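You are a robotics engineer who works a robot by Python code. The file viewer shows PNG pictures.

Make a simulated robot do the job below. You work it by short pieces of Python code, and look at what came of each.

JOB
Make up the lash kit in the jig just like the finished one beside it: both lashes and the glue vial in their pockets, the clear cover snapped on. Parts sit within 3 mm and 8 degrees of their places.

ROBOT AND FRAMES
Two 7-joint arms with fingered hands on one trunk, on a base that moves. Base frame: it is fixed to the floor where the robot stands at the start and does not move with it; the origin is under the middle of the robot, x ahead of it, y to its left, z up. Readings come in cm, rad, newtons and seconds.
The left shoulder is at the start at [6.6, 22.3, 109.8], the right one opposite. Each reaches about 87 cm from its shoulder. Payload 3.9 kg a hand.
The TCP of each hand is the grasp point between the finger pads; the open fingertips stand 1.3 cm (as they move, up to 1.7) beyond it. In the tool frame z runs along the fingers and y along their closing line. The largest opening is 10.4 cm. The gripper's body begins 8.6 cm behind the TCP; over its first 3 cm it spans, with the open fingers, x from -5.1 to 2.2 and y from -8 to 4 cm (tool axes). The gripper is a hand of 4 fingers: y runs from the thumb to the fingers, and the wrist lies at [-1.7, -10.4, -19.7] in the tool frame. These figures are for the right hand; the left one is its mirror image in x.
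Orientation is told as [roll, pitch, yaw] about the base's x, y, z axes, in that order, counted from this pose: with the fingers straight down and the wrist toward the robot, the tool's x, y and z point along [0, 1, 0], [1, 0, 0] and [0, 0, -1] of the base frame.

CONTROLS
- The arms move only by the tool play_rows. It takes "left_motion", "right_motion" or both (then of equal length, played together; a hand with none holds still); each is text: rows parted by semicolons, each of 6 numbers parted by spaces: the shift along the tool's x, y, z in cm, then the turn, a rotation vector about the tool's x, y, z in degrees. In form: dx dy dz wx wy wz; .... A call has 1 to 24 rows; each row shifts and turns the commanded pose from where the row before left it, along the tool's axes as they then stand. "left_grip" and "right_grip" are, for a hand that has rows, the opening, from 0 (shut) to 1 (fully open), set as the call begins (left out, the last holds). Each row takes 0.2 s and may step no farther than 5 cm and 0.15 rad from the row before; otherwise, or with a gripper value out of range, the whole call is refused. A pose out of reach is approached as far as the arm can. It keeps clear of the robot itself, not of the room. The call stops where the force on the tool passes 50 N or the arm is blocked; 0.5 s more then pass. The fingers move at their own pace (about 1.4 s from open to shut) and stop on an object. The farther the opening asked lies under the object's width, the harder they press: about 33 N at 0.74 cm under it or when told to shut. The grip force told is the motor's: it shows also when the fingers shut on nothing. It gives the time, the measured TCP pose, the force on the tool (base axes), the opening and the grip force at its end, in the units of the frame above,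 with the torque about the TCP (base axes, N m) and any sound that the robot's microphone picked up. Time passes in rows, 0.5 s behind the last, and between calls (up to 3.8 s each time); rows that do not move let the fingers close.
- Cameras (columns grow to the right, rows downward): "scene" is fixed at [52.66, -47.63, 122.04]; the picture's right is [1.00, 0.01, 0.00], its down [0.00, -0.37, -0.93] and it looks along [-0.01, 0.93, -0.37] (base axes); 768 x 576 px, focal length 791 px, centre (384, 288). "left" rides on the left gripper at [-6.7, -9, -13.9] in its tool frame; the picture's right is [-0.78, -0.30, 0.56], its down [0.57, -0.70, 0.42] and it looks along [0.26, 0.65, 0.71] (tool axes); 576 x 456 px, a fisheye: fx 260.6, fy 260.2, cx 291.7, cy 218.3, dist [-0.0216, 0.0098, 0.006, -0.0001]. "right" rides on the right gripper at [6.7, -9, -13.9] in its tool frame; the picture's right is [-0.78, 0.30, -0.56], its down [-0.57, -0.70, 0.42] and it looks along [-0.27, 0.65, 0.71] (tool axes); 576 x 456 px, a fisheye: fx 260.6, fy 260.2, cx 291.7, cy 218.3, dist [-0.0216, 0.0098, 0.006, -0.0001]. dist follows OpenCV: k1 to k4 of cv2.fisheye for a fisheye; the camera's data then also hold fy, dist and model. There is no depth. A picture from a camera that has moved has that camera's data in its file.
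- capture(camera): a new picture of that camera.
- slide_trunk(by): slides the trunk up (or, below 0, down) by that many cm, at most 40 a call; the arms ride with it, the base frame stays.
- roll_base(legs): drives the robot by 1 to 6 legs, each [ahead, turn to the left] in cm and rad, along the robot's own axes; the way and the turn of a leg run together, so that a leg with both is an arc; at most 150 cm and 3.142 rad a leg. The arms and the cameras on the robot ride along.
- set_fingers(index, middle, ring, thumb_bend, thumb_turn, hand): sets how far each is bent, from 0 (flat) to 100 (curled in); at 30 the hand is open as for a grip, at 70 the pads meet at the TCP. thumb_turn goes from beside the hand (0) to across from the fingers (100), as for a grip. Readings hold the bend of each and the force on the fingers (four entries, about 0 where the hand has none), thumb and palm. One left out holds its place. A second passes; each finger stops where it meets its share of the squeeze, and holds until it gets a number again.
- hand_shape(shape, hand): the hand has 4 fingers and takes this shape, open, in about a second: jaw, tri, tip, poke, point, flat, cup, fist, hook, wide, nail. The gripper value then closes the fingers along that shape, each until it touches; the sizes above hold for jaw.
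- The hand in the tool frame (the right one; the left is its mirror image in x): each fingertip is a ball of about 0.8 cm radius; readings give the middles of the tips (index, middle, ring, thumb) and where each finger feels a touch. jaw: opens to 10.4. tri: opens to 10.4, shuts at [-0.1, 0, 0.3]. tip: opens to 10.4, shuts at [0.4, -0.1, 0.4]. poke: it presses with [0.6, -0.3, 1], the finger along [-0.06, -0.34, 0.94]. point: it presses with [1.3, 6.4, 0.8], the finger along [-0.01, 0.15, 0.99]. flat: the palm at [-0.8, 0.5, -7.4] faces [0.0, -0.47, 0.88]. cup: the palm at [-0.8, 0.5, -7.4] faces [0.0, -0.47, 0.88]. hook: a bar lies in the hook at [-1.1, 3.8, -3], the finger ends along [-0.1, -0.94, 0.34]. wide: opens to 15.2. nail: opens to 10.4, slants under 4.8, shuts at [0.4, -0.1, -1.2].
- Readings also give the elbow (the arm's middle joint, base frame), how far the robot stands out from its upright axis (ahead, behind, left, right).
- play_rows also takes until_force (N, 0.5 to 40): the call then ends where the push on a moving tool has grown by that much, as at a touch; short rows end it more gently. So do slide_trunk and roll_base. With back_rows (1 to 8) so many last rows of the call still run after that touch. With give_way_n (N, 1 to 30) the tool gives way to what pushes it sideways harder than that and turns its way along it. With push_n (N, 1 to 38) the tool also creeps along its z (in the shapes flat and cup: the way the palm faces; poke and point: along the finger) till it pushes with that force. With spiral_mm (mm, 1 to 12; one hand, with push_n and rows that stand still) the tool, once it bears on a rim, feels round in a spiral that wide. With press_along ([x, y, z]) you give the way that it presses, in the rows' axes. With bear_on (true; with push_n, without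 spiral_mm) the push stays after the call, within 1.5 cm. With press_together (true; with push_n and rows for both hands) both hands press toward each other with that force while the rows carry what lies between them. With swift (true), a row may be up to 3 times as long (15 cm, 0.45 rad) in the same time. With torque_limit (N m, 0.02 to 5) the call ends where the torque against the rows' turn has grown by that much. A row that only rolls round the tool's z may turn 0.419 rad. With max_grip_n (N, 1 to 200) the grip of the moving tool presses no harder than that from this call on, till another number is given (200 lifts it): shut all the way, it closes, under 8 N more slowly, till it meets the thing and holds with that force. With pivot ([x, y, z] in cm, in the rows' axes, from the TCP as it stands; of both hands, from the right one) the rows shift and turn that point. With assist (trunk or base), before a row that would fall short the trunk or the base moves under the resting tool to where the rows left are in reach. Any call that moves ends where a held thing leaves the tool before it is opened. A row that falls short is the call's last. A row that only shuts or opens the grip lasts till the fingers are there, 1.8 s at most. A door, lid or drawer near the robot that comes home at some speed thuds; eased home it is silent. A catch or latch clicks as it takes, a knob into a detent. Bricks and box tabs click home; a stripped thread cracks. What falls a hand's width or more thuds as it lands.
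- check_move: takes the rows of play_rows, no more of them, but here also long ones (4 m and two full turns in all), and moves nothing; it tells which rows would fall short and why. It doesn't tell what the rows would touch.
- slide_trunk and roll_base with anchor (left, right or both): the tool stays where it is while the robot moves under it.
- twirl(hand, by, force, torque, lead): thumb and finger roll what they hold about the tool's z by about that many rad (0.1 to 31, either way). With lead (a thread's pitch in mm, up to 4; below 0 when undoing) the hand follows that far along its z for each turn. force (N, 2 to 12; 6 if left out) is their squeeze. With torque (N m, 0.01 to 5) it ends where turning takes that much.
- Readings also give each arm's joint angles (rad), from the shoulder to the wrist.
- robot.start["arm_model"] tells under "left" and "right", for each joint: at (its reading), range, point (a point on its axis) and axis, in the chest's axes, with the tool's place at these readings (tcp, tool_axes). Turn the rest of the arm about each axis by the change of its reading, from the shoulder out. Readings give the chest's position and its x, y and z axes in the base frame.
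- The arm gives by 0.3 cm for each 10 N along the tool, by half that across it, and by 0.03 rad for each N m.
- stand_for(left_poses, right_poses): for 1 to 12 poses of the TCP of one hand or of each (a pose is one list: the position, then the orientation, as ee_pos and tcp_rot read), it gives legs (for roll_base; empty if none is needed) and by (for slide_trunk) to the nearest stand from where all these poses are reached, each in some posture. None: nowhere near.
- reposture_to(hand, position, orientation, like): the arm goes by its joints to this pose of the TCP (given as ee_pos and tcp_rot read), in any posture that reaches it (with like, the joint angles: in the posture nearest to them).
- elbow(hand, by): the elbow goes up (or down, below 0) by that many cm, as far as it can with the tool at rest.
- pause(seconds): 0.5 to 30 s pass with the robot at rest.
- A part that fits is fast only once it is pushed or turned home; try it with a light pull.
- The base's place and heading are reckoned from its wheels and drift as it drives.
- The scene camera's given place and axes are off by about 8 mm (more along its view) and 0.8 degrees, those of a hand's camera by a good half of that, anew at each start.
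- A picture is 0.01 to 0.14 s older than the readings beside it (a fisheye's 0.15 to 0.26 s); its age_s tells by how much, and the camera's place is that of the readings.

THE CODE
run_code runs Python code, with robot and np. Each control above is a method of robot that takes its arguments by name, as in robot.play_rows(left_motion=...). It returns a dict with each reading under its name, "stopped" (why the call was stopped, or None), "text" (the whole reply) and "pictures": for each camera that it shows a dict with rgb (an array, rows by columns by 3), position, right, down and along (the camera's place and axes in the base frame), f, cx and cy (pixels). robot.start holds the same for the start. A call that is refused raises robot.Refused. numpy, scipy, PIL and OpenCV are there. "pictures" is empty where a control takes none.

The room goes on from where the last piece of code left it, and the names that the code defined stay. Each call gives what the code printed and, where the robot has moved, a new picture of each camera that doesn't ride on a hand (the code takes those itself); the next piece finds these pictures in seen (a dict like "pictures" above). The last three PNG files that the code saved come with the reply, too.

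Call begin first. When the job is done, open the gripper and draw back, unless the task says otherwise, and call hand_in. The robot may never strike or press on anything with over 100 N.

Request:
begin()

```text
The code runs in /workdir/runs/start0.
time_s: 0.0
left_ee_pos: [33.93, 48.71, 109.03]
left_tcp_rot: [0.0, 0.001, 0.0]
left_wrist_force: [1.0, 0.4, 0.2]
left_wrist_torque: [-0.01, -0.04, -0.02]
left_width: 10.37
left_gripper_force: 0.1
left_shape: jaw
left_bend: [30.0, 30.0, 30.0, 30.0, 98.0]
left_finger forces: [0.0, 0.0, 0.1, 0.0, 0.1, 0.1]
left_fingertips: [[-1.12, 5.88, 0.25], [1.07, 6.06, 0.37], [3.48, 6.0, -0.01], [-0.05, -5.99, 0.06]]
left_joint angles: [-0.176, 1.091, 1.121, 2.262, 1.503, -1.953, 0.243]
left_elbow: [4.95, 49.4, 99.09]
right_ee_pos: [50.46, 0.39, 110.52]
right_tcp_rot: [0.0, 0.0, 0.001]
right_wrist_force: [0.8, -0.8, -0.3]
right_wrist_torque: [-0.01, -0.01, 0.01]
right_width: 10.35
right_gripper_force: 0.1
right_shape: jaw
right_bend: [30.0, 30.0, 30.0, 30.0, 98.0]
right_finger forces: [0.0, 0.0, 0.1, 0.1, 0.0, 0.0]
right_fingertips: [[1.21, 5.91, 0.3], [-1.12, 6.05, 0.38], [-3.47, 5.95, 0.08], [0.06, -5.95, 0.06]]
right_joint angles: [1.693, 0.892, -0.955, 1.744, -1.845, 1.71, -1.984]
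right_elbow: [34.15, -33.85, 120.78]
trunk travel left (down, up): [-55.0, 39.0]
robot x, y, heading: [-0.39, -0.21, -0.002]
stands out: [58.3, 23.5, 55.5, 40.7]
chest position: [0.06, 0.04, 109.71]
chest axes: [[1.0, 0.0, -0.0001], [0.0, 1.0, -0.0001], [0.0001, 0.0001, 1.0]]
at 0 s; pictures: scene
```

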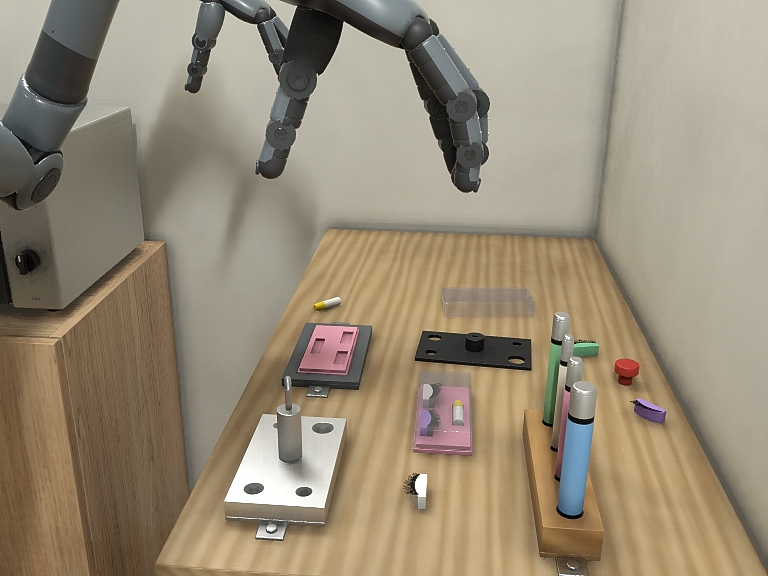

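```python
from PIL import Image
import cv2, json
print(robot.start.keys())
for k,v in robot.start.items():
    if k not in('pictures','text'): print(k, v)
p=robot.start['pictures']['scene']
print({k:v for k,v in p.items() if k!='rgb'})
def save(rgb,name,box=None,s=1):
    im=Image.fromarray(np.asarray(rgb).astype(np.uint8))
    if box: im=im.crop(box)
    if s!=1: im=im.resize((int(im.width*s),int(im.height*s)),Image.BICUBIC)
    im.save(name)
save(p['rgb'],'a.png',(260,260,700,540),3)
l=robot.capture(camera='left'); r=robot.capture(camera='right')
print(l.keys())
for x in (l,r):
    for k,q in x['pictures'].items():
        print(k,{a:b for a,b in q.items() if a!='rgb'})
        save(q['rgb'],k+'.png',s=2)
```

```text
dict_keys(['stopped', 'text', 'time_s', 'left_ee_pos', 'left_tcp_rot', 'left_wrist_force', 'left_wrist_torque', 'left_width', 'left_gripper_force', 'left_shape', 'left_bend', 'left_finger forces', 'left_fingertips', 'left_joint angles', 'left_elbow', 'right_ee_pos', 'right_tcp_rot', 'right_wrist_force', 'right_wrist_torque', 'right_width', 'right_gripper_force', 'right_shape', 'right_bend', 'right_finger forces', 'right_fingertips', 'right_joint angles', 'right_elbow', 'trunk travel left (down, up)', 'robot x, y, heading', 'stands out', 'chest position', 'chest axes', 'pictures', 'arm_model'])
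stopped None
time_s 0.0
left_ee_pos [33.93, 48.71, 109.03]
left_tcp_rot [0.0, 0.001, 0.0]
left_wrist_force [1.0, 0.4, 0.2]
left_wrist_torque [-0.01, -0.04, -0.02]
left_width 10.37
left_gripper_force 0.1
left_shape jaw
left_bend [30.0, 30.0, 30.0, 30.0, 98.0]
left_finger forces [0.0, 0.0, 0.1, 0.0, 0.1, 0.1]
left_fingertips [[-1.12, 5.88, 0.25], [1.07, 6.06, 0.37], [3.48, 6.0, -0.01], [-0.05, -5.99, 0.06]]
left_joint angles [-0.176, 1.091, 1.121, 2.262, 1.503, -1.953, 0.243]
left_elbow [4.95, 49.4, 99.09]
right_ee_pos [50.46, 0.39, 110.52]
right_tcp_rot [0.0, 0.0, 0.001]
right_wrist_force [0.8, -0.8, -0.3]
right_wrist_torque [-0.01, -0.01, 0.01]
right_width 10.35
right_gripper_force 0.1
right_shape jaw
right_bend [30.0, 30.0, 30.0, 30.0, 98.0]
right_finger forces [0.0, 0.0, 0.1, 0.1, 0.0, 0.0]
right_fingertips [[1.21, 5.91, 0.3], [-1.12, 6.05, 0.38], [-3.47, 5.95, 0.08], [0.06, -5.95, 0.06]]
right_joint angles [1.693, 0.892, -0.955, 1.744, -1.845, 1.71, -1.984]
right_elbow [34.15, -33.85, 120.78]
trunk travel left (down, up) [-55.0, 39.0]
robot x, y, heading [-0.39, -0.21, -0.002]
stands out [58.3, 23.5, 55.5, 40.7]
chest position [0.06, 0.04, 109.71]
chest axes [[1.0, 0.0, -0.0001], [0.0, 1.0, -0.0001], [0.0001, 0.0001, 1.0]]
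arm_model {'left': {'at': [-0.17558, 1.09031, 1.1205, 2.26125, 1.50238, -1.9532, 0.2419], 'range': [[-1.15192, 2.96706], [-0.40143, 2.56563], [-2.56563, 2.56563], [0.03491, 2.51327], [-2.86234, 2.86234], [-2.00713, 2.00713], [-3.00197, 3.00197]], 'point': [[6.98, 15.34, 0.01], [6.63, 22.28, 0.04], [5.56, 29.95, -3.88], [4.68, 49.15, -10.89], [10.82, 49.59, -1.4], [23.47, 50.41, 18.96], [26.78, 50.41, 14.57]], 'axis': [[0.0, -0.9553, -0.2957], [0.9847, 0.0516, -0.1667], [0.1228, -0.8837, 0.4517], [0.8326, -0.156, -0.5315], [-0.4946, 0.2225, -0.8402], [-0.1918, -0.9708, -0.1442], [-0.6019, 0.0003, 0.7986]], 'slides': [False, False, False, False, False, False, False], 'tcp': [33.91, 48.72, -0.7], 'tool_axes': [[0.0005, 1.0, 0.0], [1.0, -0.0005, 0.0001], [0.0001, 0.0, -1.0]]}, 'right': {'at': [1.69262, 0.89186, -0.95417, 1.74428, -1.84411, 1.71025, -1.98374], 'range': [[-1.15192, 2.96706], [-0.40143, 2.56563], [-2.56563, 2.56563], [0.03491, 2.51327], [-2.86234, 2.86234], [-2.00713, 2.00713], [-3.00197, 3.00197]], 'point': [[6.98, -15.37, 0.01], [9.02, -21.64, 2.21], [16.17, -26.01, 4.47], [33.98, -33.71, 10.96], [39.14, -24.86, 15.75], [40.05, -1.37, 20.47], [43.36, -1.37, 16.08]], 'axis': [[0.0, -0.9554, 0.2954], [0.1216, -0.2932, -0.9483], [0.8238, -0.5032, 0.2612], [-0.4195, -0.2309, 0.8779], [0.2335, 0.9071, 0.3502], [-0.7315, 0.4012, -0.5514], [0.602, 0.0001, -0.7985]], 'slides': [False, False, False, False, False, False, False], 'tcp': [50.5, 0.31, 0.82], 'tool_axes': [[-0.0002, 1.0, 0.0], [1.0, 0.0002, 0.0002], [0.0002, 0.0, -1.0]]}}
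{'position': array([ 52.66, -47.63, 122.04]), 'right': array([0.9999, 0.0129, 0.    ]), 'down': array([ 0.0048, -0.3716, -0.9284]), 'along': array([-0.012 ,  0.9283, -0.3716]), 'f': 791.3, 'cx': 384.0, 'cy': 288.0, 'age_s': 0.096}
dict_keys(['stopped', 'text', 'taken', 'pictures'])
left {'position': array([ 25.01,  41.83, 122.98]), 'right': array([-0.295 , -0.7765, -0.5568]), 'down': array([-0.7014,  0.5717, -0.4257]), 'along': array([ 0.6489,  0.2649, -0.7133]), 'f': 260.6, 'cx': 291.7, 'cy': 218.3, 'fy': 260.2, 'dist': array([-0.0216,  0.0098,  0.006 , -0.0001]), 'model': 'fisheye', 'age_s': 0.169}
right {'position': array([ 41.54,   6.94, 124.39]), 'right': array([ 0.2958, -0.776 ,  0.5571]), 'down': array([-0.701 , -0.5725, -0.4253]), 'along': array([ 0.6489, -0.2647, -0.7133]), 'f': 260.6, 'cx': 291.7, 'cy': 218.3, 'fy': 260.2, 'dist': array([-0.0216,  0.0098,  0.006 , -0.0001]), 'model': 'fisheye', 'age_s': 0.169}
at 0 s; pictures: a.png, left.png, right.png
```

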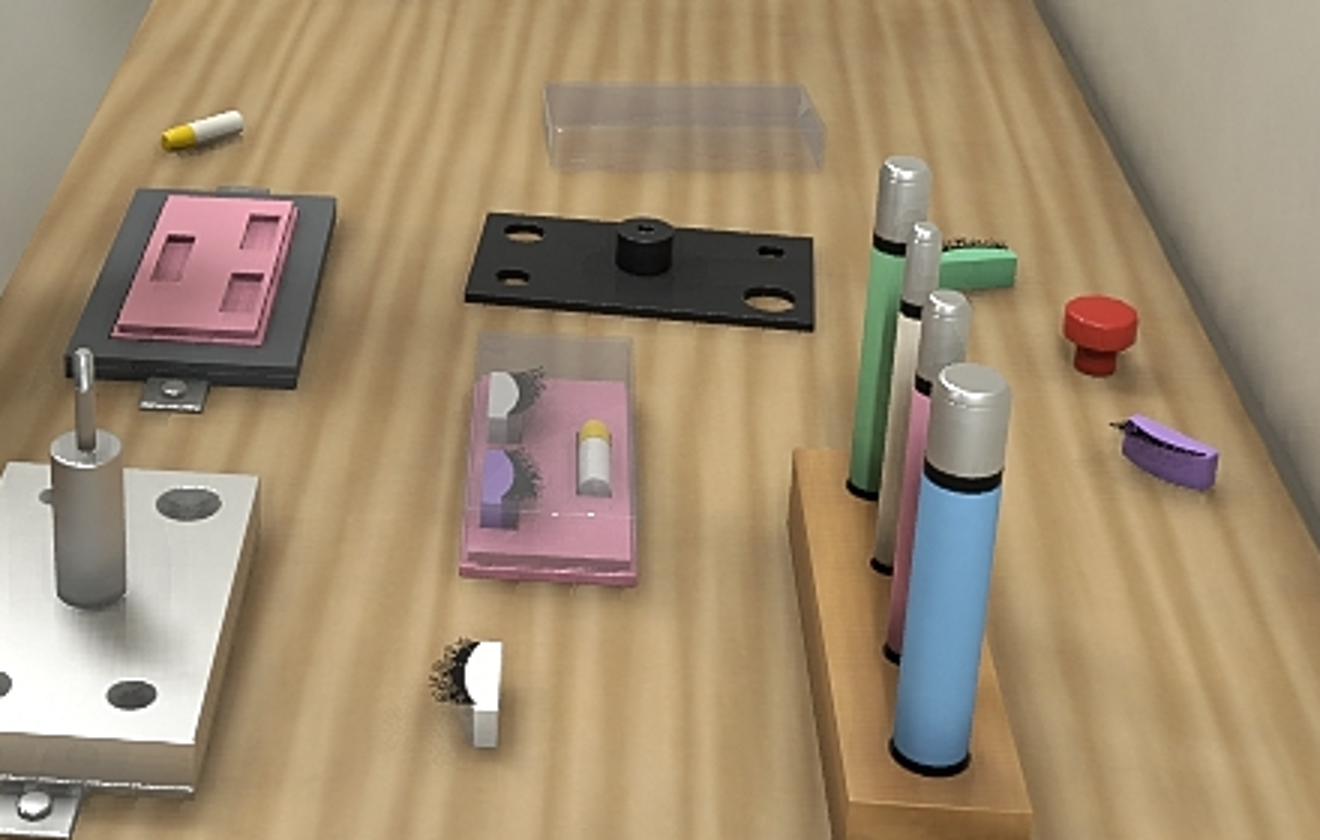

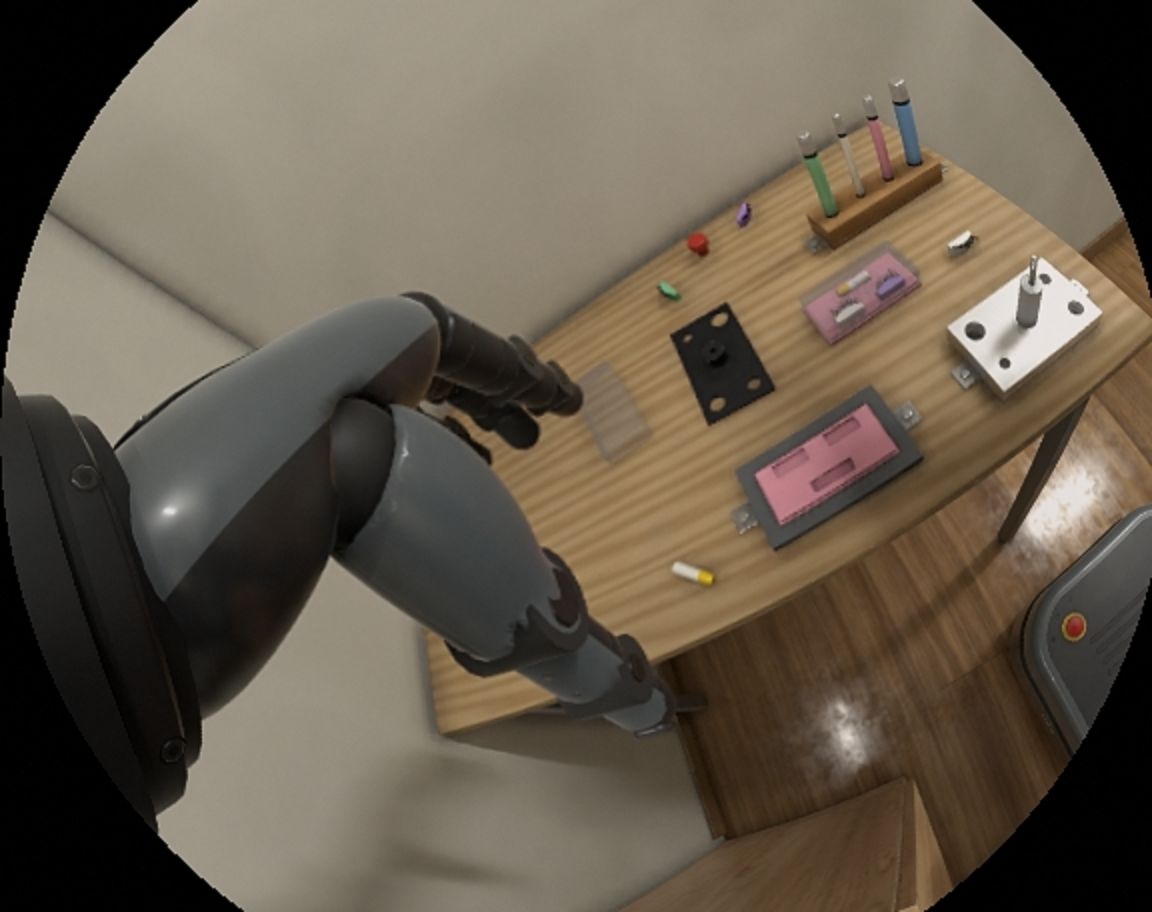

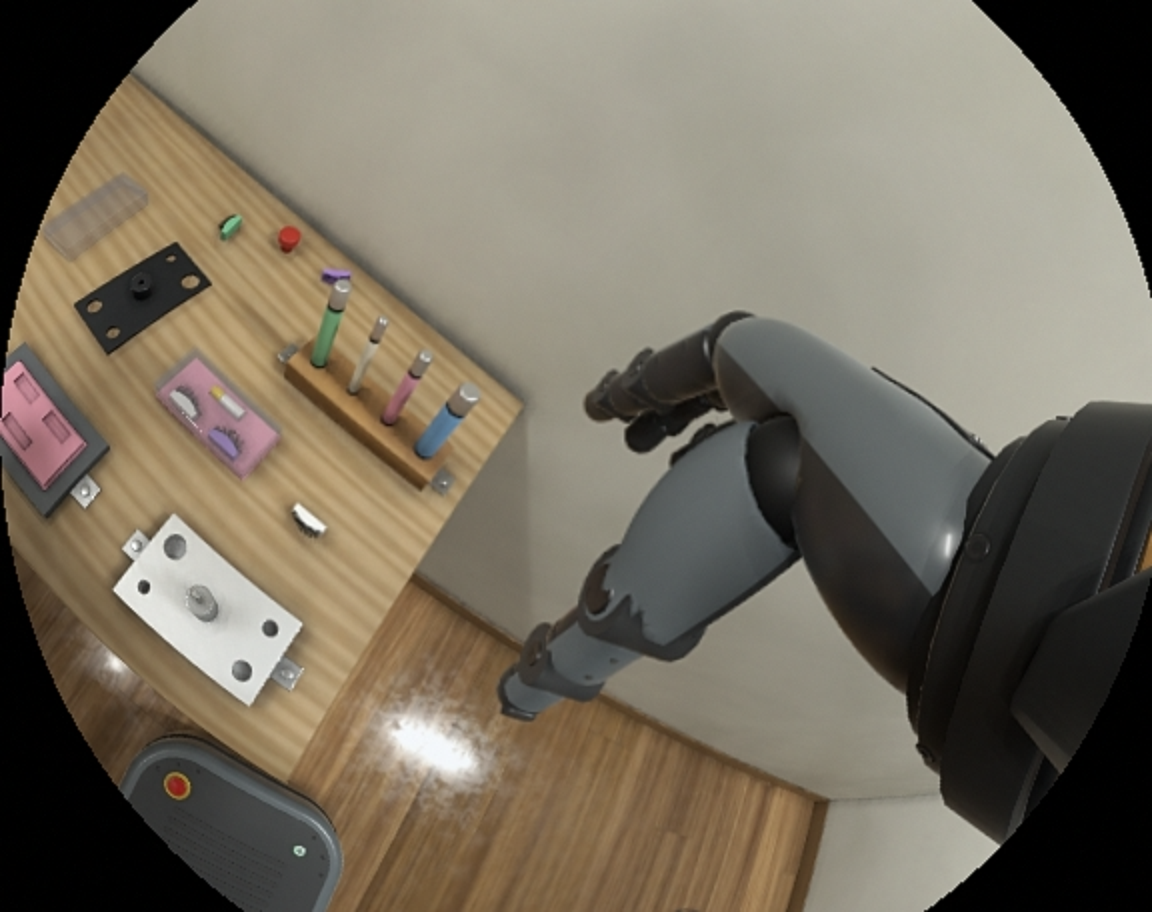

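```python
from scipy.spatial.transform import Rotation as Rot
from scipy.optimize import least_squares
def Rc(c): return np.array([c['right'],c['down'],c['along']]).T
def ray(c,u,v):
    x=(u-c['cx'])/c['f']; y=(v-c['cy'])/c.get('fy',c['f'])
    if c.get('model')=='fisheye':
        k=c['dist']; td=np.hypot(x,y); t=td
        for _ in range(20):
            f=t*(1+k[0]*t**2+k[1]*t**4+k[2]*t**6+k[3]*t**8)-td
            t-=f/(1+3*k[0]*t**2+5*k[1]*t**4+7*k[2]*t**6+9*k[3]*t**8)
        d=np.array([np.sin(t)*x/max(td,1e-9),np.sin(t)*y/max(td,1e-9),np.cos(t)])
    else: d=np.array([x,y,1.]); d/=np.linalg.norm(d)
    d=Rc(c)@d
    return np.array(c['position'],float),d/np.linalg.norm(d)
def proj(c,P):
    P=np.asarray(P,float); q=(P-np.array(c['position']))@Rc(c)
    if c.get('model')=='fisheye':
        k=c['dist']; r=np.hypot(q[...,0],q[...,1]); t=np.arctan2(r,q[...,2])
        td=t*(1+k[0]*t**2+k[1]*t**4+k[2]*t**6+k[3]*t**8); s=td/np.maximum(r,1e-9)
        return np.stack([c['cx']+c['f']*q[...,0]*s,c['cy']+c['fy']*q[...,1]*s],-1)
    return np.stack([c['cx']+c['f']*q[...,0]/q[...,2],c['cy']+c['f']*q[...,1]/q[...,2]],-1)
def tri(obs):
    A=np.zeros((3,3));b=np.zeros(3);rs=[]
    for c,u,v in obs:
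        o,d=ray(c,u,v);M=np.eye(3)-np.outer(d,d);A+=M;b+=M@o;rs.append((o,M))
    P=np.linalg.solve(A,b)
    return P,[round(float(np.linalg.norm(M@(P-o))),2) for o,M in rs]
def onz(c,u,v,z):
    o,d=ray(c,u,v); return o+d*(z-o[2])/d[2]
np.set_printoptions(precision=2,suppress=True,linewidth=150)
S0=robot.start['pictures']['scene'];L0=l['pictures']['left'];R0=r['pictures']['right']
pts={'red':((627,365),(698/2,241/2),(289/2,235/2)),
'plate hole big':((516,360),(720/2,319/2),(190/2,283/2)),
'plate hole big2':((434,337),(718/2,404/2),(95/2,306/2)),
'jig screw':((317.5,389.5),(908/2,414/2),(85/2,491/2)),
'steel hole':((323,427.5),(975/2,330/2),(175/2,546/2)),
'blue top':((584,386),(898/2,84/2),(467/2,391/2)),
'green top':((561,316),(805/2,137/2),(341/2,286/2)),
}
for k,(a,b,c) in pts.items():
    print(k,tri([(S0,*a),(L0,*b),(R0,*c)]),tri([(L0,*b),(R0,*c)]))
```

```text
red (array([79.12, 32.59, 80.81]), [0.12, 0.11, 0.21]) (array([78.94, 32.58, 81.05]), [0.13, 0.13])
plate hole big (array([67.35, 37.04, 78.92]), [0.06, 0.08, 0.1]) (array([67.49, 37.07, 78.74]), [0.05, 0.05])
plate hole big2 (array([57.9 , 42.96, 78.94]), [0.2, 0.29, 0.35]) (array([58.23, 43.11, 78.36]), [0.22, 0.22])
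jig screw (array([44.31, 28.79, 79.21]), [0.18, 0.47, 0.38]) (array([44.36, 28.77, 78.81]), [0.39, 0.39])
steel hole (array([45.81, 18.47, 80.9 ]), [0.11, 0.49, 0.39]) (array([45.79, 18.44, 80.77]), [0.44, 0.44])
blue top (array([66.73,  5.16, 92.97]), [0.32, 0.47, 0.35]) (array([66.05,  5.44, 93.44]), [0.28, 0.28])
green top (array([67.77, 18.57, 92.86]), [0.17, 0.26, 0.21]) (array([67.43, 18.61, 93.08]), [0.18, 0.18])
at 0 s; pictures: none, as the robot has not moved
```

```python
def ortho(c,z,x0,x1,y0,y1,ppc=20,grid=5,name=None):
    # image: columns = +x, rows = -y (top-down as seen from scene camera)
    xs=np.arange(x0,x1,1/ppc); ys=np.arange(y1,y0,-1/ppc)
    X,Y=np.meshgrid(xs,ys); P=np.stack([X,Y,np.full_like(X,z)],-1)
    uv=proj(c,P).astype(np.float32)
    im=cv2.remap(np.asarray(c['rgb']).astype(np.uint8),uv[...,0],uv[...,1],cv2.INTER_CUBIC)
    im=np.ascontiguousarray(im)
    if grid:
        ov=im.copy()
        for x in np.arange(np.ceil(x0/grid)*grid,x1,grid):
            u=int(round((x-x0)*ppc)); cv2.line(ov,(u,0),(u,im.shape[0]),(0,255,255),1); cv2.putText(im,'%g'%x,(u+2,12),0,0.45,(0,0,255),1);cv2.putText(ov,'%g'%x,(u+2,12),0,0.45,(0,0,255),1)
        for y in np.arange(np.ceil(y0/grid)*grid,y1,grid):
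            v=int(round((y1-y)*ppc)); cv2.line(ov,(0,v),(im.shape[1],v),(0,255,255),1); cv2.putText(im,'%g'%y,(2,v-2),0,0.45,(0,0,255),1);cv2.putText(ov,'%g'%y,(2,v-2),0,0.45,(0,0,255),1)
        im=cv2.addWeighted(im,0.7,ov,0.3,0)
    if name: Image.fromarray(im).save(name)
    return im
ortho(S0,78.7,32,90,-5,75,16,name='a.png');ortho(L0,78.7,32,90,-5,75,16,name='b.png');ortho(R0,78.7,32,90,-5,75,16,name='c.png');
```

```text
at 0 s; pictures: a.png, b.png, c.png
```

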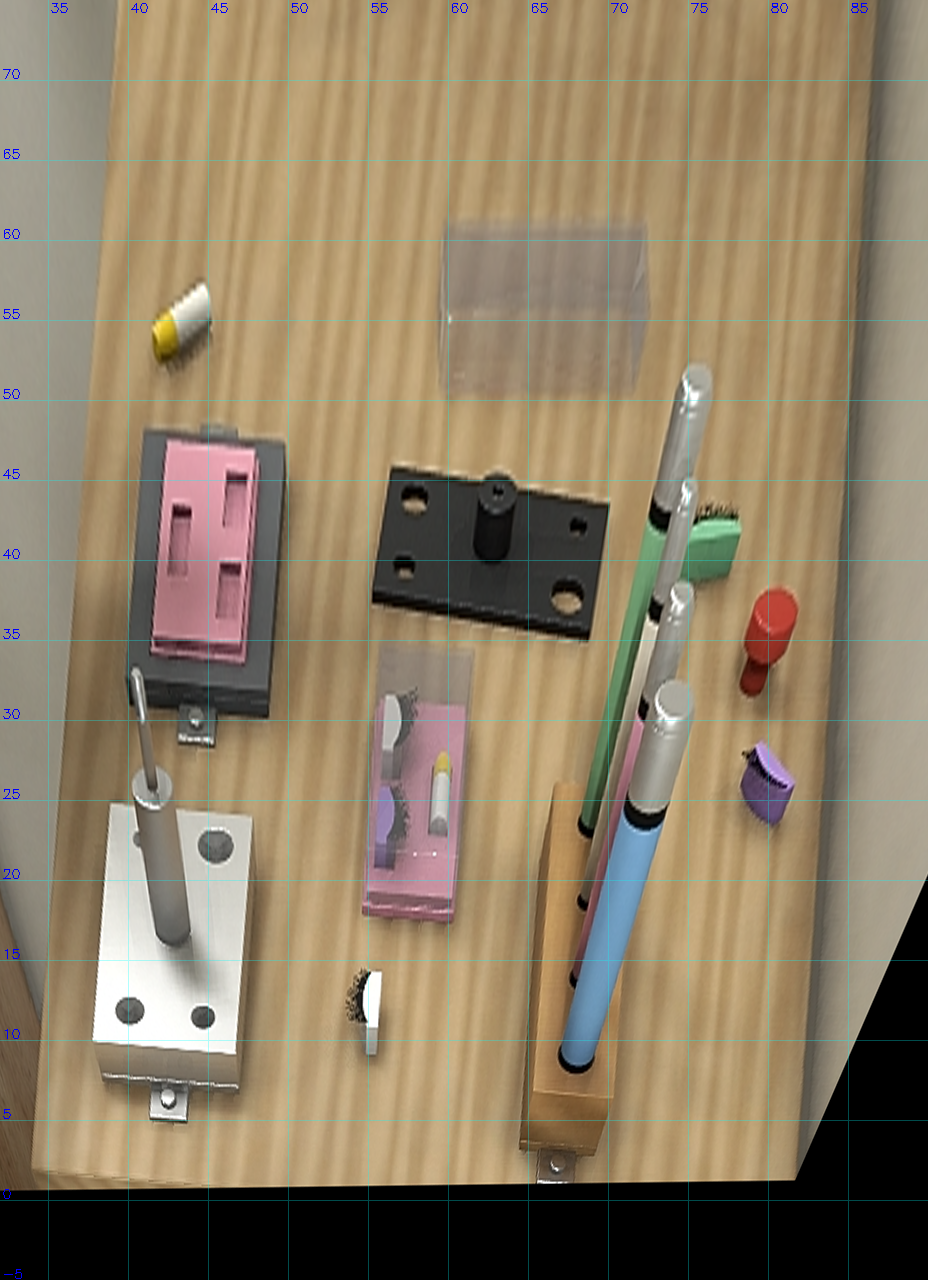

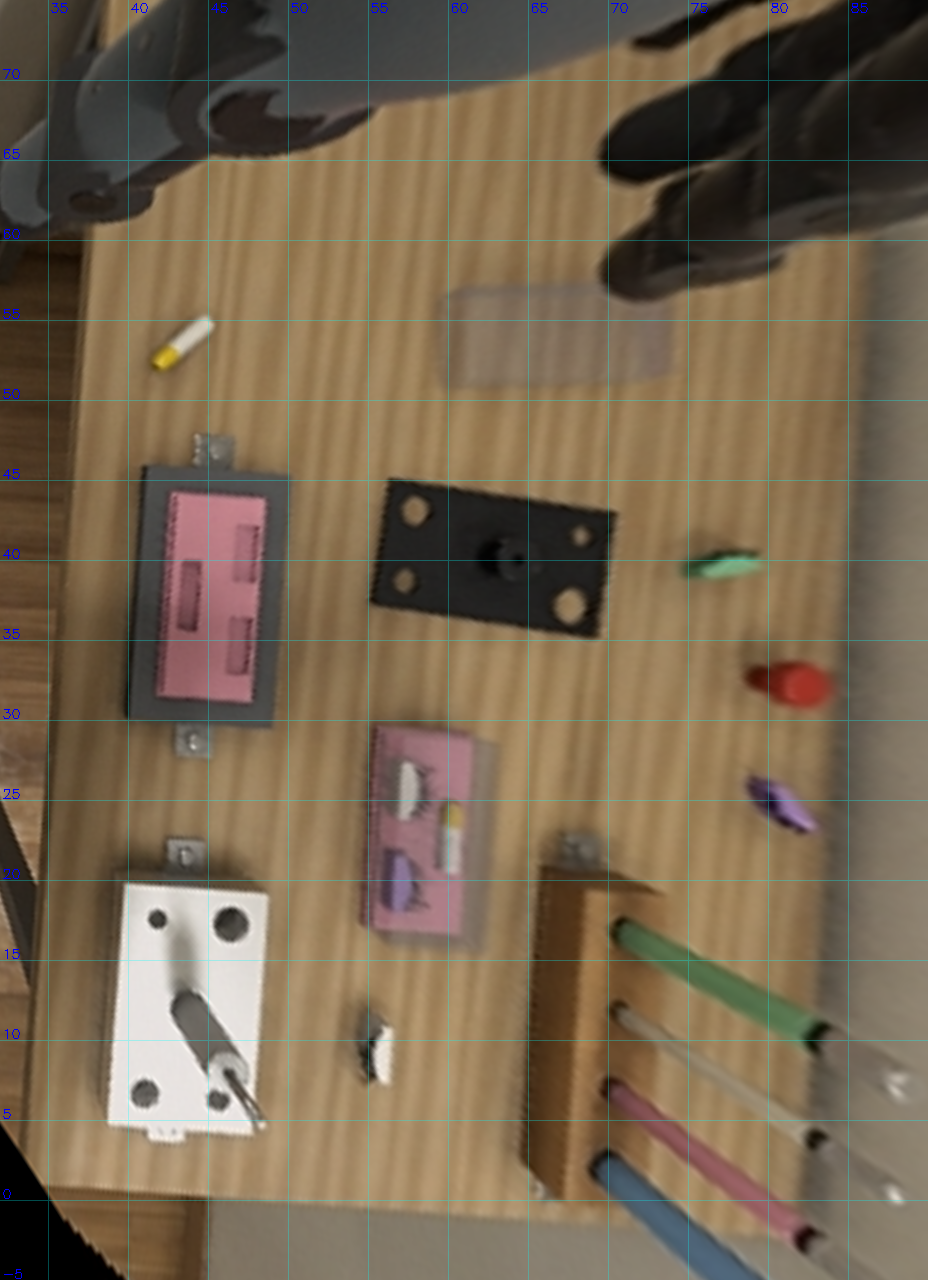

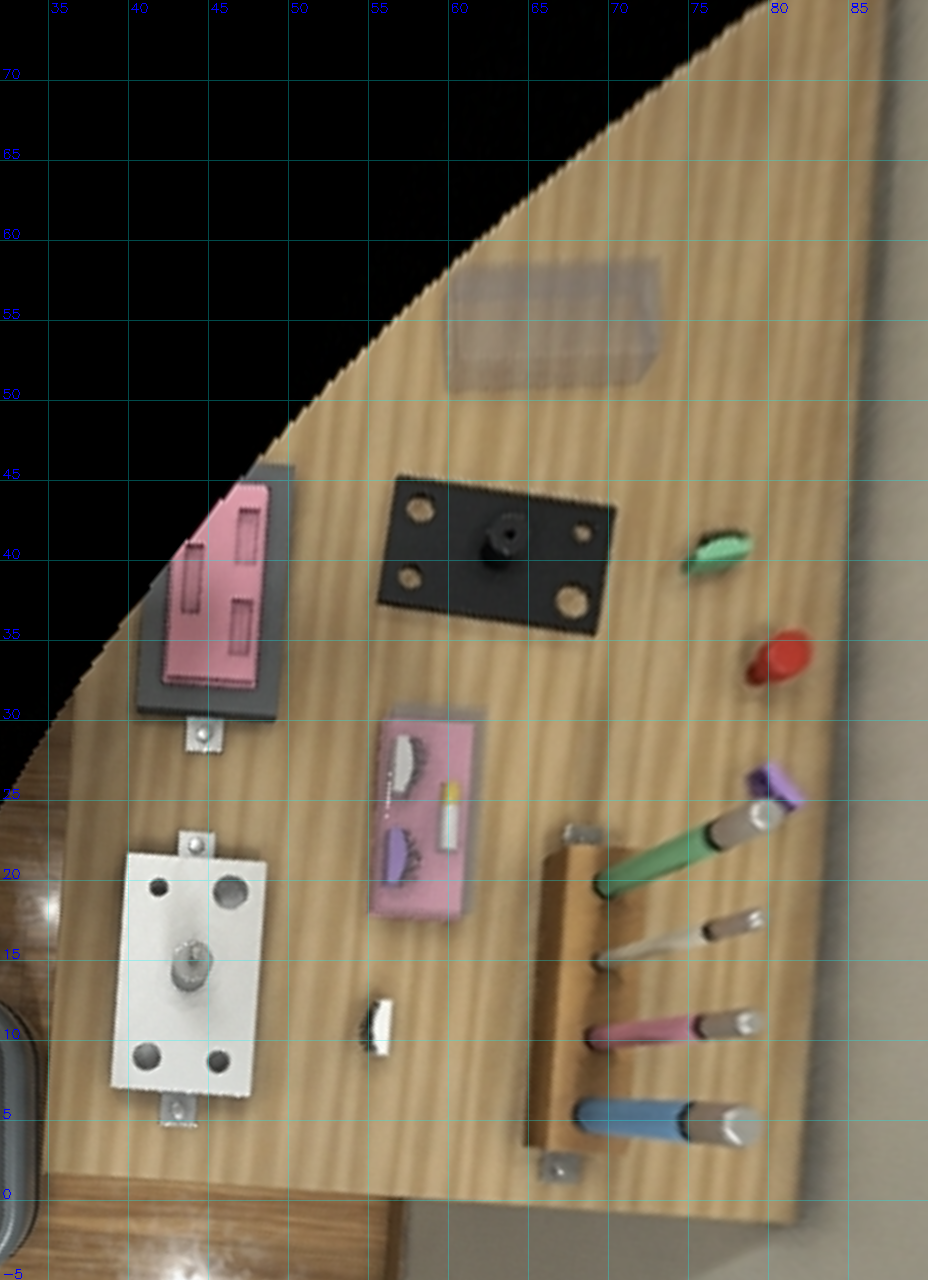

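```python
import time
RT0=np.array([[0,1,0],[1,0,0],[0,0,-1.]]).T
def rpy2R(rpy): return Rot.from_euler('xyz',rpy).as_matrix()@RT0
def R2rpy(R): return Rot.from_matrix(R@RT0.T).as_euler('xyz')
def Rdeg(roll=0,pitch=0,yaw=0): return rpy2R(np.radians([roll,pitch,yaw]))
ST=dict(robot.start)
def upd(res):
    for k,v in res.items():
        if k not in('pictures',): ST[k]=v
    return res
def pose(h): return np.array(ST[h+'_ee_pos'],float),rpy2R(ST[h+'_tcp_rot'])
def show(h,extra=()):
    print(h,'t',ST['time_s'],'pos',ST[h+'_ee_pos'],'rot',np.degrees(ST[h+'_tcp_rot']).round(1),'F',ST[h+'_wrist_force'],'w',ST[h+'_width'],'gf',ST[h+'_gripper_force'],'stop',ST.get('stopped'))
    for e in extra: print('   ',e,ST.get(h+'_'+e))
def mkrows(p0,R0,p1,R1,step=3.0,astep=0.12,n=None):
    rv=Rot.from_matrix(R0.T@R1).as_rotvec()
    if n is None: n=max(1,int(np.ceil(max(np.linalg.norm(p1-p0)/step,np.linalg.norm(rv)/astep))))
    rows=[];R=R0
    for i in range(n):
        d=R.T@((p1-p0)/n); rows.append(list(d)+list(np.degrees(rv/n))); R=R@Rot.from_rotvec(rv/n).as_matrix()
    return rows
def txt(rows): return '; '.join(' '.join('%.4f'%x for x in r) for r in rows)
def play(h,rows,grip=None,**kw):
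    a={h+'_motion':txt(rows)}
    if grip is not None: a[h+'_grip']=grip
    return upd(robot.play_rows(**a,**kw))
def goto(h,p,R=None,step=3.0,astep=0.12,grip=None,quiet=False,**kw):
    p0,R0=pose(h); R=R0 if R is None else R
    rows=mkrows(p0,R0,np.array(p,float),R,step,astep)
    for i in range(0,len(rows),24):
        res=play(h,rows[i:i+24],grip,**kw)
        if res['stopped']: break
    if not quiet: show(h)
    return res
def chk(h,p,R=None):
    p0,R0=pose(h); R=R0 if R is None else R
    rows=mkrows(p0,R0,np.array(p,float),R,5,0.15)
    if len(rows)>24: rows=mkrows(p0,R0,np.array(p,float),R,n=24)
    return robot.check_move(**{h+'_motion':txt(rows)})['text']
def cap(c):
    q=robot.capture(camera=c)['pictures'][c]; q=dict(q)
    if c!='scene': q['tp'],q['tR']=pose(c); q['tips']=ST[c+'_fingertips']
    q['cam']=c
    return q
Z=[[0]*6]
res=upd(robot.hand_shape(shape='tip',hand='right')); print(res['text'])
res=play('right',Z,grip=0.22); print(res['text'])
a=cap('scene');save(a['rgb'],'a.png',(200,0,560,240),3)
res=upd(robot.hand_shape(shape='nail',hand='right'))
res=play('right',Z,grip=0.22); print(res['text'])
a=cap('scene');save(a['rgb'],'b.png',(200,0,560,240),3)
a=cap('right');save(a['rgb'],'c.png',s=2)
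```

```text
time_s: 0.9
left_ee_pos: [33.93, 48.71, 109.03]
left_tcp_rot: [0.0, 0.001, 0.0]
left_wrist_force: [0.2, -0.7, -0.1]
left_wrist_torque: [-0.01, 0.0, 0.01]
left_width: 10.37
left_gripper_force: 0.1
left_shape: jaw
left_bend: [30.0, 30.0, 30.0, 30.0, 98.0]
left_finger forces: [0.0, 0.0, 0.0, 0.1, 0.0, 0.1]
left_fingertips: [[-1.12, 5.88, 0.25], [1.07, 6.06, 0.37], [3.48, 6.0, -0.01], [-0.05, -5.99, 0.06]]
left_joint angles: [-0.176, 1.091, 1.121, 2.262, 1.503, -1.953, 0.243]
left_elbow: [4.95, 49.4, 99.09]
right_ee_pos: [50.45, 0.39, 110.53]
right_tcp_rot: [0.0, 0.0, 0.001]
right_wrist_force: [0.5, -0.7, -0.7]
right_wrist_torque: [-0.01, -0.01, -0.01]
right_width: 9.83
right_gripper_force: 0.0
right_shape: tip
right_bend: [32.0, 90.0, 93.0, 30.0, 98.0]
right_finger forces: [0.1, 0.0, 0.0, 0.0, 0.1, 0.0]
right_fingertips: [[1.14, 5.78, 0.24], [-1.12, -0.27, -3.98], [-3.05, -0.67, -5.11], [0.06, -5.95, 0.06]]
right_joint angles: [1.693, 0.892, -0.955, 1.744, -1.845, 1.71, -1.984]
right_elbow: [34.15, -33.85, 120.78]
trunk travel left (down, up): [-55.0, 39.0]
robot x, y, heading: [-0.39, -0.21, -0.002]
stands out: [57.3, 23.5, 55.5, 40.7]
chest position: [0.05, 0.04, 109.71]
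chest axes: [[1.0, 0.0, -0.0001], [0.0, 1.0, -0.0001], [0.0001, 0.0001, 1.0]]
time_s: 2.8
left_ee_pos: [33.93, 48.71, 109.03]
left_tcp_rot: [0.0, 0.001, 0.0]
left_wrist_force: [0.1, -0.1, 0.0]
left_mean force: [0.0, -0.04, 0.0]
left_wrist_torque: [0.0, -0.02, -0.01]
left_width: 10.37
left_gripper_force: 0.2
left_shape: jaw
left_bend: [30.0, 30.0, 30.0, 30.0, 98.0]
left_finger forces: [0.0, 0.1, 0.0, 0.1, 0.0, 0.1]
left_fingertips: [[-1.12, 5.88, 0.25], [1.07, 6.06, 0.37], [3.48, 6.0, -0.01], [-0.05, -5.99, 0.06]]
left_joint angles: [-0.176, 1.091, 1.121, 2.262, 1.503, -1.953, 0.243]
left_elbow: [4.95, 49.4, 99.09]
right_ee_pos: [50.46, 0.39, 110.52]
right_tcp_rot: [0.0, 0.0, 0.001]
right_wrist_force: [0.4, 0.2, -0.1]
right_mean force: [0.0, -0.09, 0.01]
right_wrist_torque: [0.01, 0.01, 0.0]
right_width: 2.02
right_gripper_force: 0.1
right_shape: tip
right_bend: [63.0, 93.0, 95.0, 62.0, 100.0]
right_finger forces: [0.0, 0.0, 0.0, 0.0, 0.0, 0.0]
right_fingertips: [[0.8, 1.7, 0.45], [-1.16, -0.4, -4.58], [-2.94, -0.71, -5.44], [0.03, -1.9, 0.34]]
right_joint angles: [1.693, 0.892, -0.955, 1.744, -1.845, 1.71, -1.984]
right_elbow: [34.15, -33.85, 120.78]
right joints allow a turn about the tool's z of: [1.92, -0.873]
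trunk travel left (down, up): [-55.0, 39.0]
robot x, y, heading: [-0.39, -0.21, -0.002]
stands out: [55.0, 23.5, 55.5, 40.7]
chest position: [0.05, 0.04, 109.71]
chest axes: [[1.0, 0.0, -0.0001], [0.0, 1.0, -0.0001], [0.0001, 0.0001, 1.0]]
time_s: 6.1
left_ee_pos: [33.93, 48.71, 109.03]
left_tcp_rot: [0.0, 0.001, 0.0]
left_wrist_force: [0.0, -0.7, -0.3]
left_mean force: [0.03, -0.02, 0.08]
left_wrist_torque: [-0.01, 0.0, -0.03]
left_width: 10.37
left_gripper_force: 0.1
left_shape: jaw
left_bend: [30.0, 30.0, 30.0, 30.0, 98.0]
left_finger forces: [0.0, 0.1, 0.0, 0.0, 0.0, 0.0]
left_fingertips: [[-1.12, 5.88, 0.25], [1.07, 6.06, 0.37], [3.48, 6.0, -0.01], [-0.05, -5.99, 0.06]]
left_joint angles: [-0.176, 1.091, 1.121, 2.262, 1.503, -1.953, 0.243]
left_elbow: [4.95, 49.4, 99.09]
right_ee_pos: [50.46, 0.39, 110.52]
right_tcp_rot: [0.0, 0.0, 0.001]
right_wrist_force: [-0.7, 0.0, 0.0]
right_mean force: [-0.09, -0.06, -0.08]
right_wrist_torque: [0.0, 0.02, 0.04]
right_width: 2.26
right_gripper_force: 0.0
right_shape: nail
right_bend: [72.0, 93.0, 95.0, 50.0, 100.0]
right_finger forces: [0.1, 0.0, 0.1, 0.1, 0.0, 0.0]
right_fingertips: [[0.97, 1.85, -1.09], [-1.16, -0.4, -4.58], [-2.94, -0.71, -5.44], [0.12, -1.97, -1.3]]
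right_joint angles: [1.693, 0.892, -0.955, 1.744, -1.845, 1.71, -1.984]
right_elbow: [34.15, -33.85, 120.78]
right joints allow a turn about the tool's z of: [1.92, -0.873]
trunk travel left (down, up): [-55.0, 39.0]
robot x, y, heading: [-0.39, -0.21, -0.002]
stands out: [56.6, 23.5, 55.5, 40.7]
chest position: [0.05, 0.04, 109.71]
chest axes: [[1.0, 0.0, -0.0001], [0.0, 1.0, -0.0001], [0.0001, 0.0001, 1.0]]
at 6 s; pictures: scene, a.png, b.png, c.png
```

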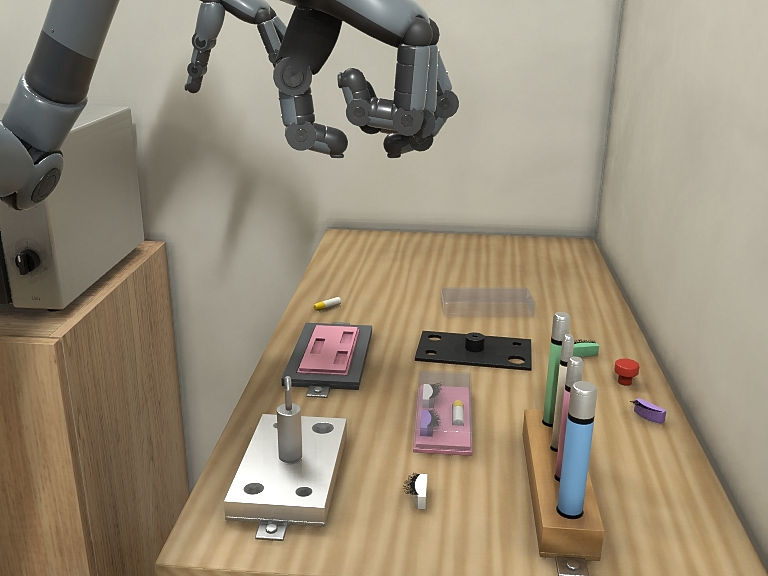

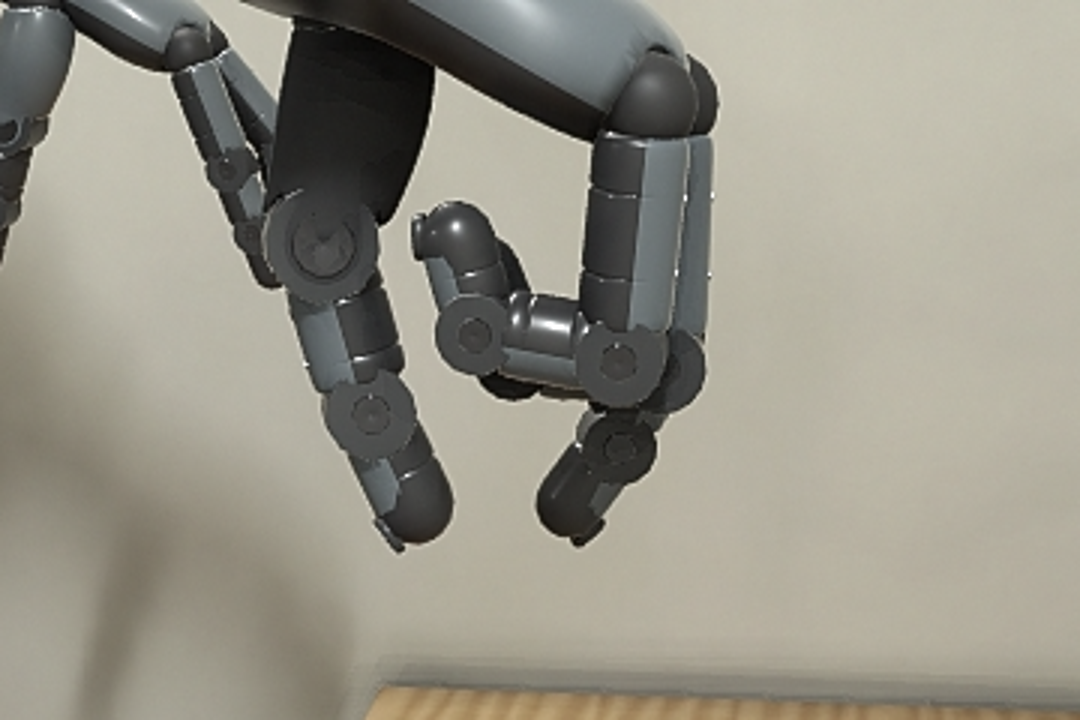

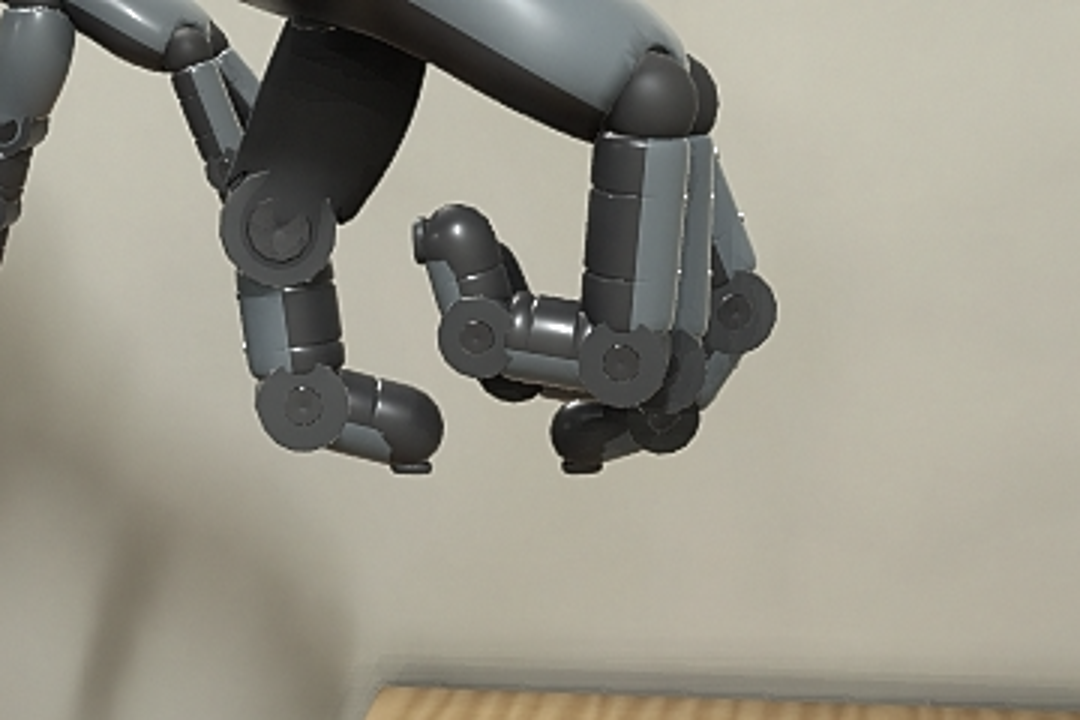

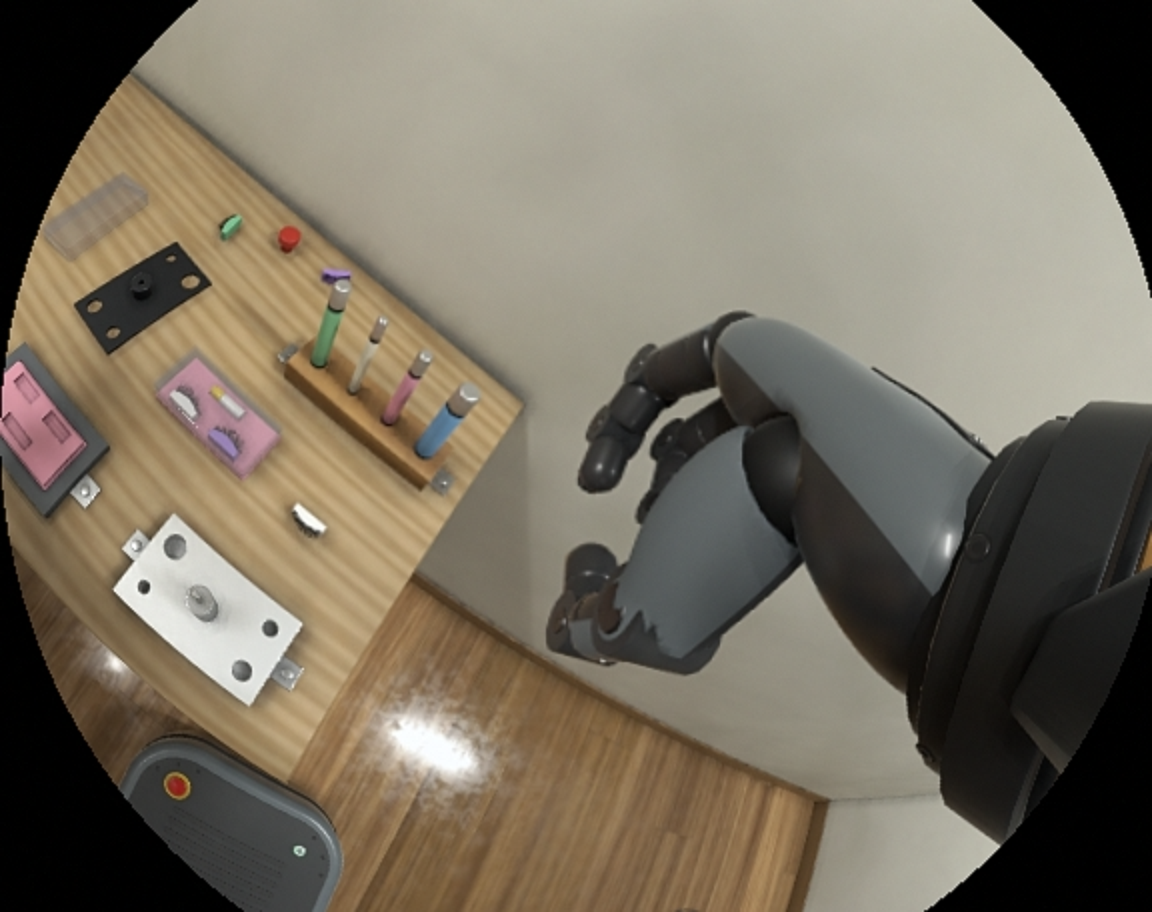

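```python
print('cabinet corner',tri([(S0,58,340),(L0,452.5,389)]))
P,_=tri([(S0,58,340),(L0,452.5,389)])
print('cab far',onz(S0,165,241,P[2]),'microwave near',onz(S0,60,311,P[2]),onz(S0,143,243,P[2]))
print('table far corners',onz(S0,329,229,78.7),onz(S0,596,238,78.7),onz(S0,157,566,78.7))
res=upd(robot.hand_shape(shape='tip',hand='left'))
res=play('left',Z,grip=0.22); show('left',['fingertips'])
for p,R in [((50,45,95),Rdeg()),((55,38,90),Rdeg()),((79.8,25,80.5),Rdeg(0,0,40)),((55.3,10.5,80.5),Rdeg(0,0,0)),((43.3,53.5,80),Rdeg(0,0,-45)),((65.5,54,80.5),Rdeg(0,0,90)),((65.5,54,80.5),Rdeg(0,0,-90))]:
    print(p,chk('left',p,R))
```

```text
cabinet corner (array([13.93, 43.66, 78.3 ]), [3.94, 3.94])
cab far [12.72 83.22 78.3 ] microwave near [ 6.44 52.46 78.3 ] [ 9.2  82.08 78.3 ]
table far corners [40.93 89.27 78.7 ] [88.06 84.66 78.7 ] [34.2   1.69 78.7 ]
left t 8.9 pos [33.93, 48.71, 109.03] rot [0.  0.1 0. ] F [-1.9, 0.0, -0.1] w 1.92 gf 0.0 stop None
    fingertips [[-0.78, 1.6, 0.39], [1.15, -0.36, -4.61], [2.99, -0.73, -5.48], [-0.02, -1.91, 0.23]]
(50, 45, 95) every row is in reach
left fingertips at the last pose, as now bent (base frame): [[51.6, 44.2, 94.6], [49.7, 46.1, 99.6], [49.3, 48.0, 100.4], [48.1, 45.0, 94.7]]
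(55, 38, 90) every row is in reach
left fingertips at the last pose, as now bent (base frame): [[56.6, 37.2, 89.6], [54.7, 39.1, 94.6], [54.3, 41.0, 95.4], [53.1, 38.0, 89.7]]
(79.8, 25, 80.5) every row is in reach
left fingertips at the last pose, as now bent (base frame): [[81.5, 25.4, 80.1], [78.9, 25.7, 85.1], [77.3, 26.9, 85.9], [78.3, 23.8, 80.2]]
(55.3, 10.5, 80.5) left hand would fall short: row 5, 11 (row 5: joint 1, 4 at its end (1 is at the shoulder); short by 4.7 cm and 0.0 rad; another posture of the arm reaches the last pose; with assist the robot looks for a place from which the rows are in reach)
left fingertips at the last pose, as now bent (base frame): [[56.9, 9.8, 80.1], [55.0, 11.7, 85.1], [54.6, 13.6, 85.9], [53.4, 10.6, 80.2]]
(43.3, 53.5, 80) every row is in reach
left fingertips at the last pose, as now bent (base frame): [[43.9, 51.8, 79.6], [43.9, 54.5, 84.6], [45.0, 56.1, 85.4], [42.0, 54.9, 79.7]]
(65.5, 54, 80.5) every row is in reach
left fingertips at the last pose, as now bent (base frame): [[66.3, 55.6, 80.1], [64.4, 53.7, 85.1], [62.5, 53.3, 85.9], [65.5, 52.1, 80.2]]
(65.5, 54, 80.5) left hand would fall short: row 9, 10, 11 (row 9: the arm is stretched; short by 0.5 cm and 0.017 rad; no clear posture reaches the last pose from here; it does with the base 20.0 cm ahead and 0.0 to the left; with assist the robot looks for a place from which the rows are in reach)
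left fingertips at the last pose, as now bent (base frame): [[64.7, 52.4, 80.1], [66.6, 54.3, 85.1], [68.5, 54.7, 85.9], [65.5, 55.9, 80.2]]
at 9 s; pictures: scene
```

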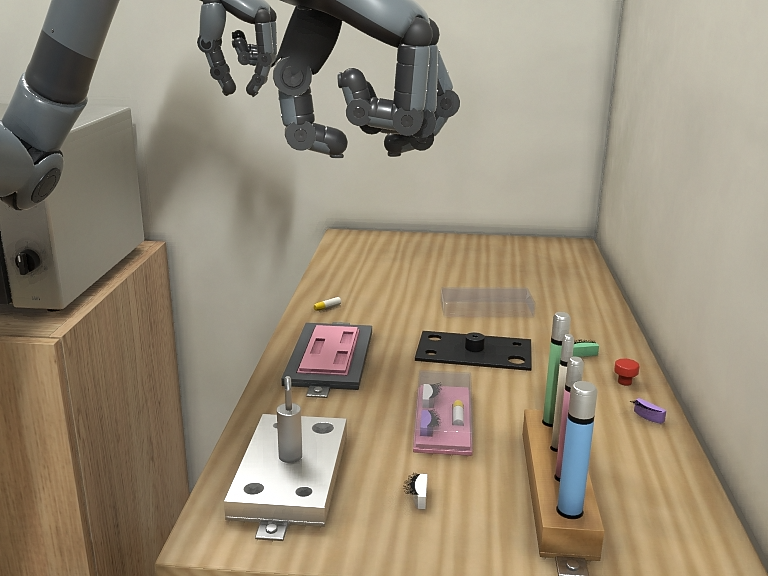

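```python
F=onz(L0,452.5,389,0); print('floor corner',F)
o,d=ray(S0,58,340); t=(F[1]-o[1])/d[1]; print('top corner if y same',o+t*d); t=(F[0]-o[0])/d[0]; print('if x same',o+t*d)
zc=(o+t*d)[2]
for z in (zc,70,75): 
    print(z,'near',onz(S0,58,340,z),'far',onz(S0,165,241,z),'mw near',onz(S0,60,311,z),'mw far',onz(S0,143,243,z))
    for px,b in (((40,160),(60,311)),((130,108),(143,243))):
        B=onz(S0,*b,z); o,d=ray(S0,*px); t=(B[1]-o[1])/d[1]; print('   top',o+t*d)
```

```text
floor corner [ 4.7  50.83  0.  ]
top corner if y same [ 6.24 50.83 74.64]
if x same [ 4.7  54.1  73.06]
73.06245167390094 near [ 4.7  54.1  73.06] far [ 7.93 98.91 73.06] mw near [ 0.89 64.46 73.06] mw far [ 3.99 97.63 73.06]
   top [ 1.63 64.46 96.79]
   top [ 4.55 97.63 98.94]
70 near [ 1.7  60.46 70.  ] far [  5.13 108.07  70.  ] mw near [-2.34 71.47 70.  ] mw far [  0.95 106.71  70.  ]
   top [-1.57 71.47 95.21]
   top [  1.55 106.71  97.5 ]
75 near [ 6.6  50.08 75.  ] far [ 9.7  93.11 75.  ] mw near [ 2.94 60.03 75.  ] mw far [ 5.91 91.88 75.  ]
   top [ 3.64 60.03 97.79]
   top [ 6.46 91.88 99.85]
at 9 s; pictures: none, as the robot has not moved
```

```python
goto('left',(52,48,96),Rdeg()); show('left',['elbow','joint angles']); print(ST['chest position'])
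VL=[]
def look(h='left',store=True):
    upd(robot.pause(seconds=0.5)); c=cap(h)
    if store: (VL if h=='left' else VR).append(c)
    return c
VR=[]
c=look(); save(c['rgb'],'a.png',s=2)
```

```text
left t 11.2 pos [52.1, 48.3, 96.15] rot [0.  0.1 0. ] F [0.5, 0.5, -0.2] w 2.16 gf 0.1 stop None
left t 11.2 pos [52.1, 48.3, 96.15] rot [0.  0.1 0. ] F [0.5, 0.5, -0.2] w 2.16 gf 0.1 stop None
    elbow [8.51, 50.87, 103.81]
    joint angles [-0.082, 1.342, 0.353, 1.96, 1.271, -1.285, 0.291]
[0.22, -0.04, 109.67]
at 12 s; pictures: scene, a.png
```

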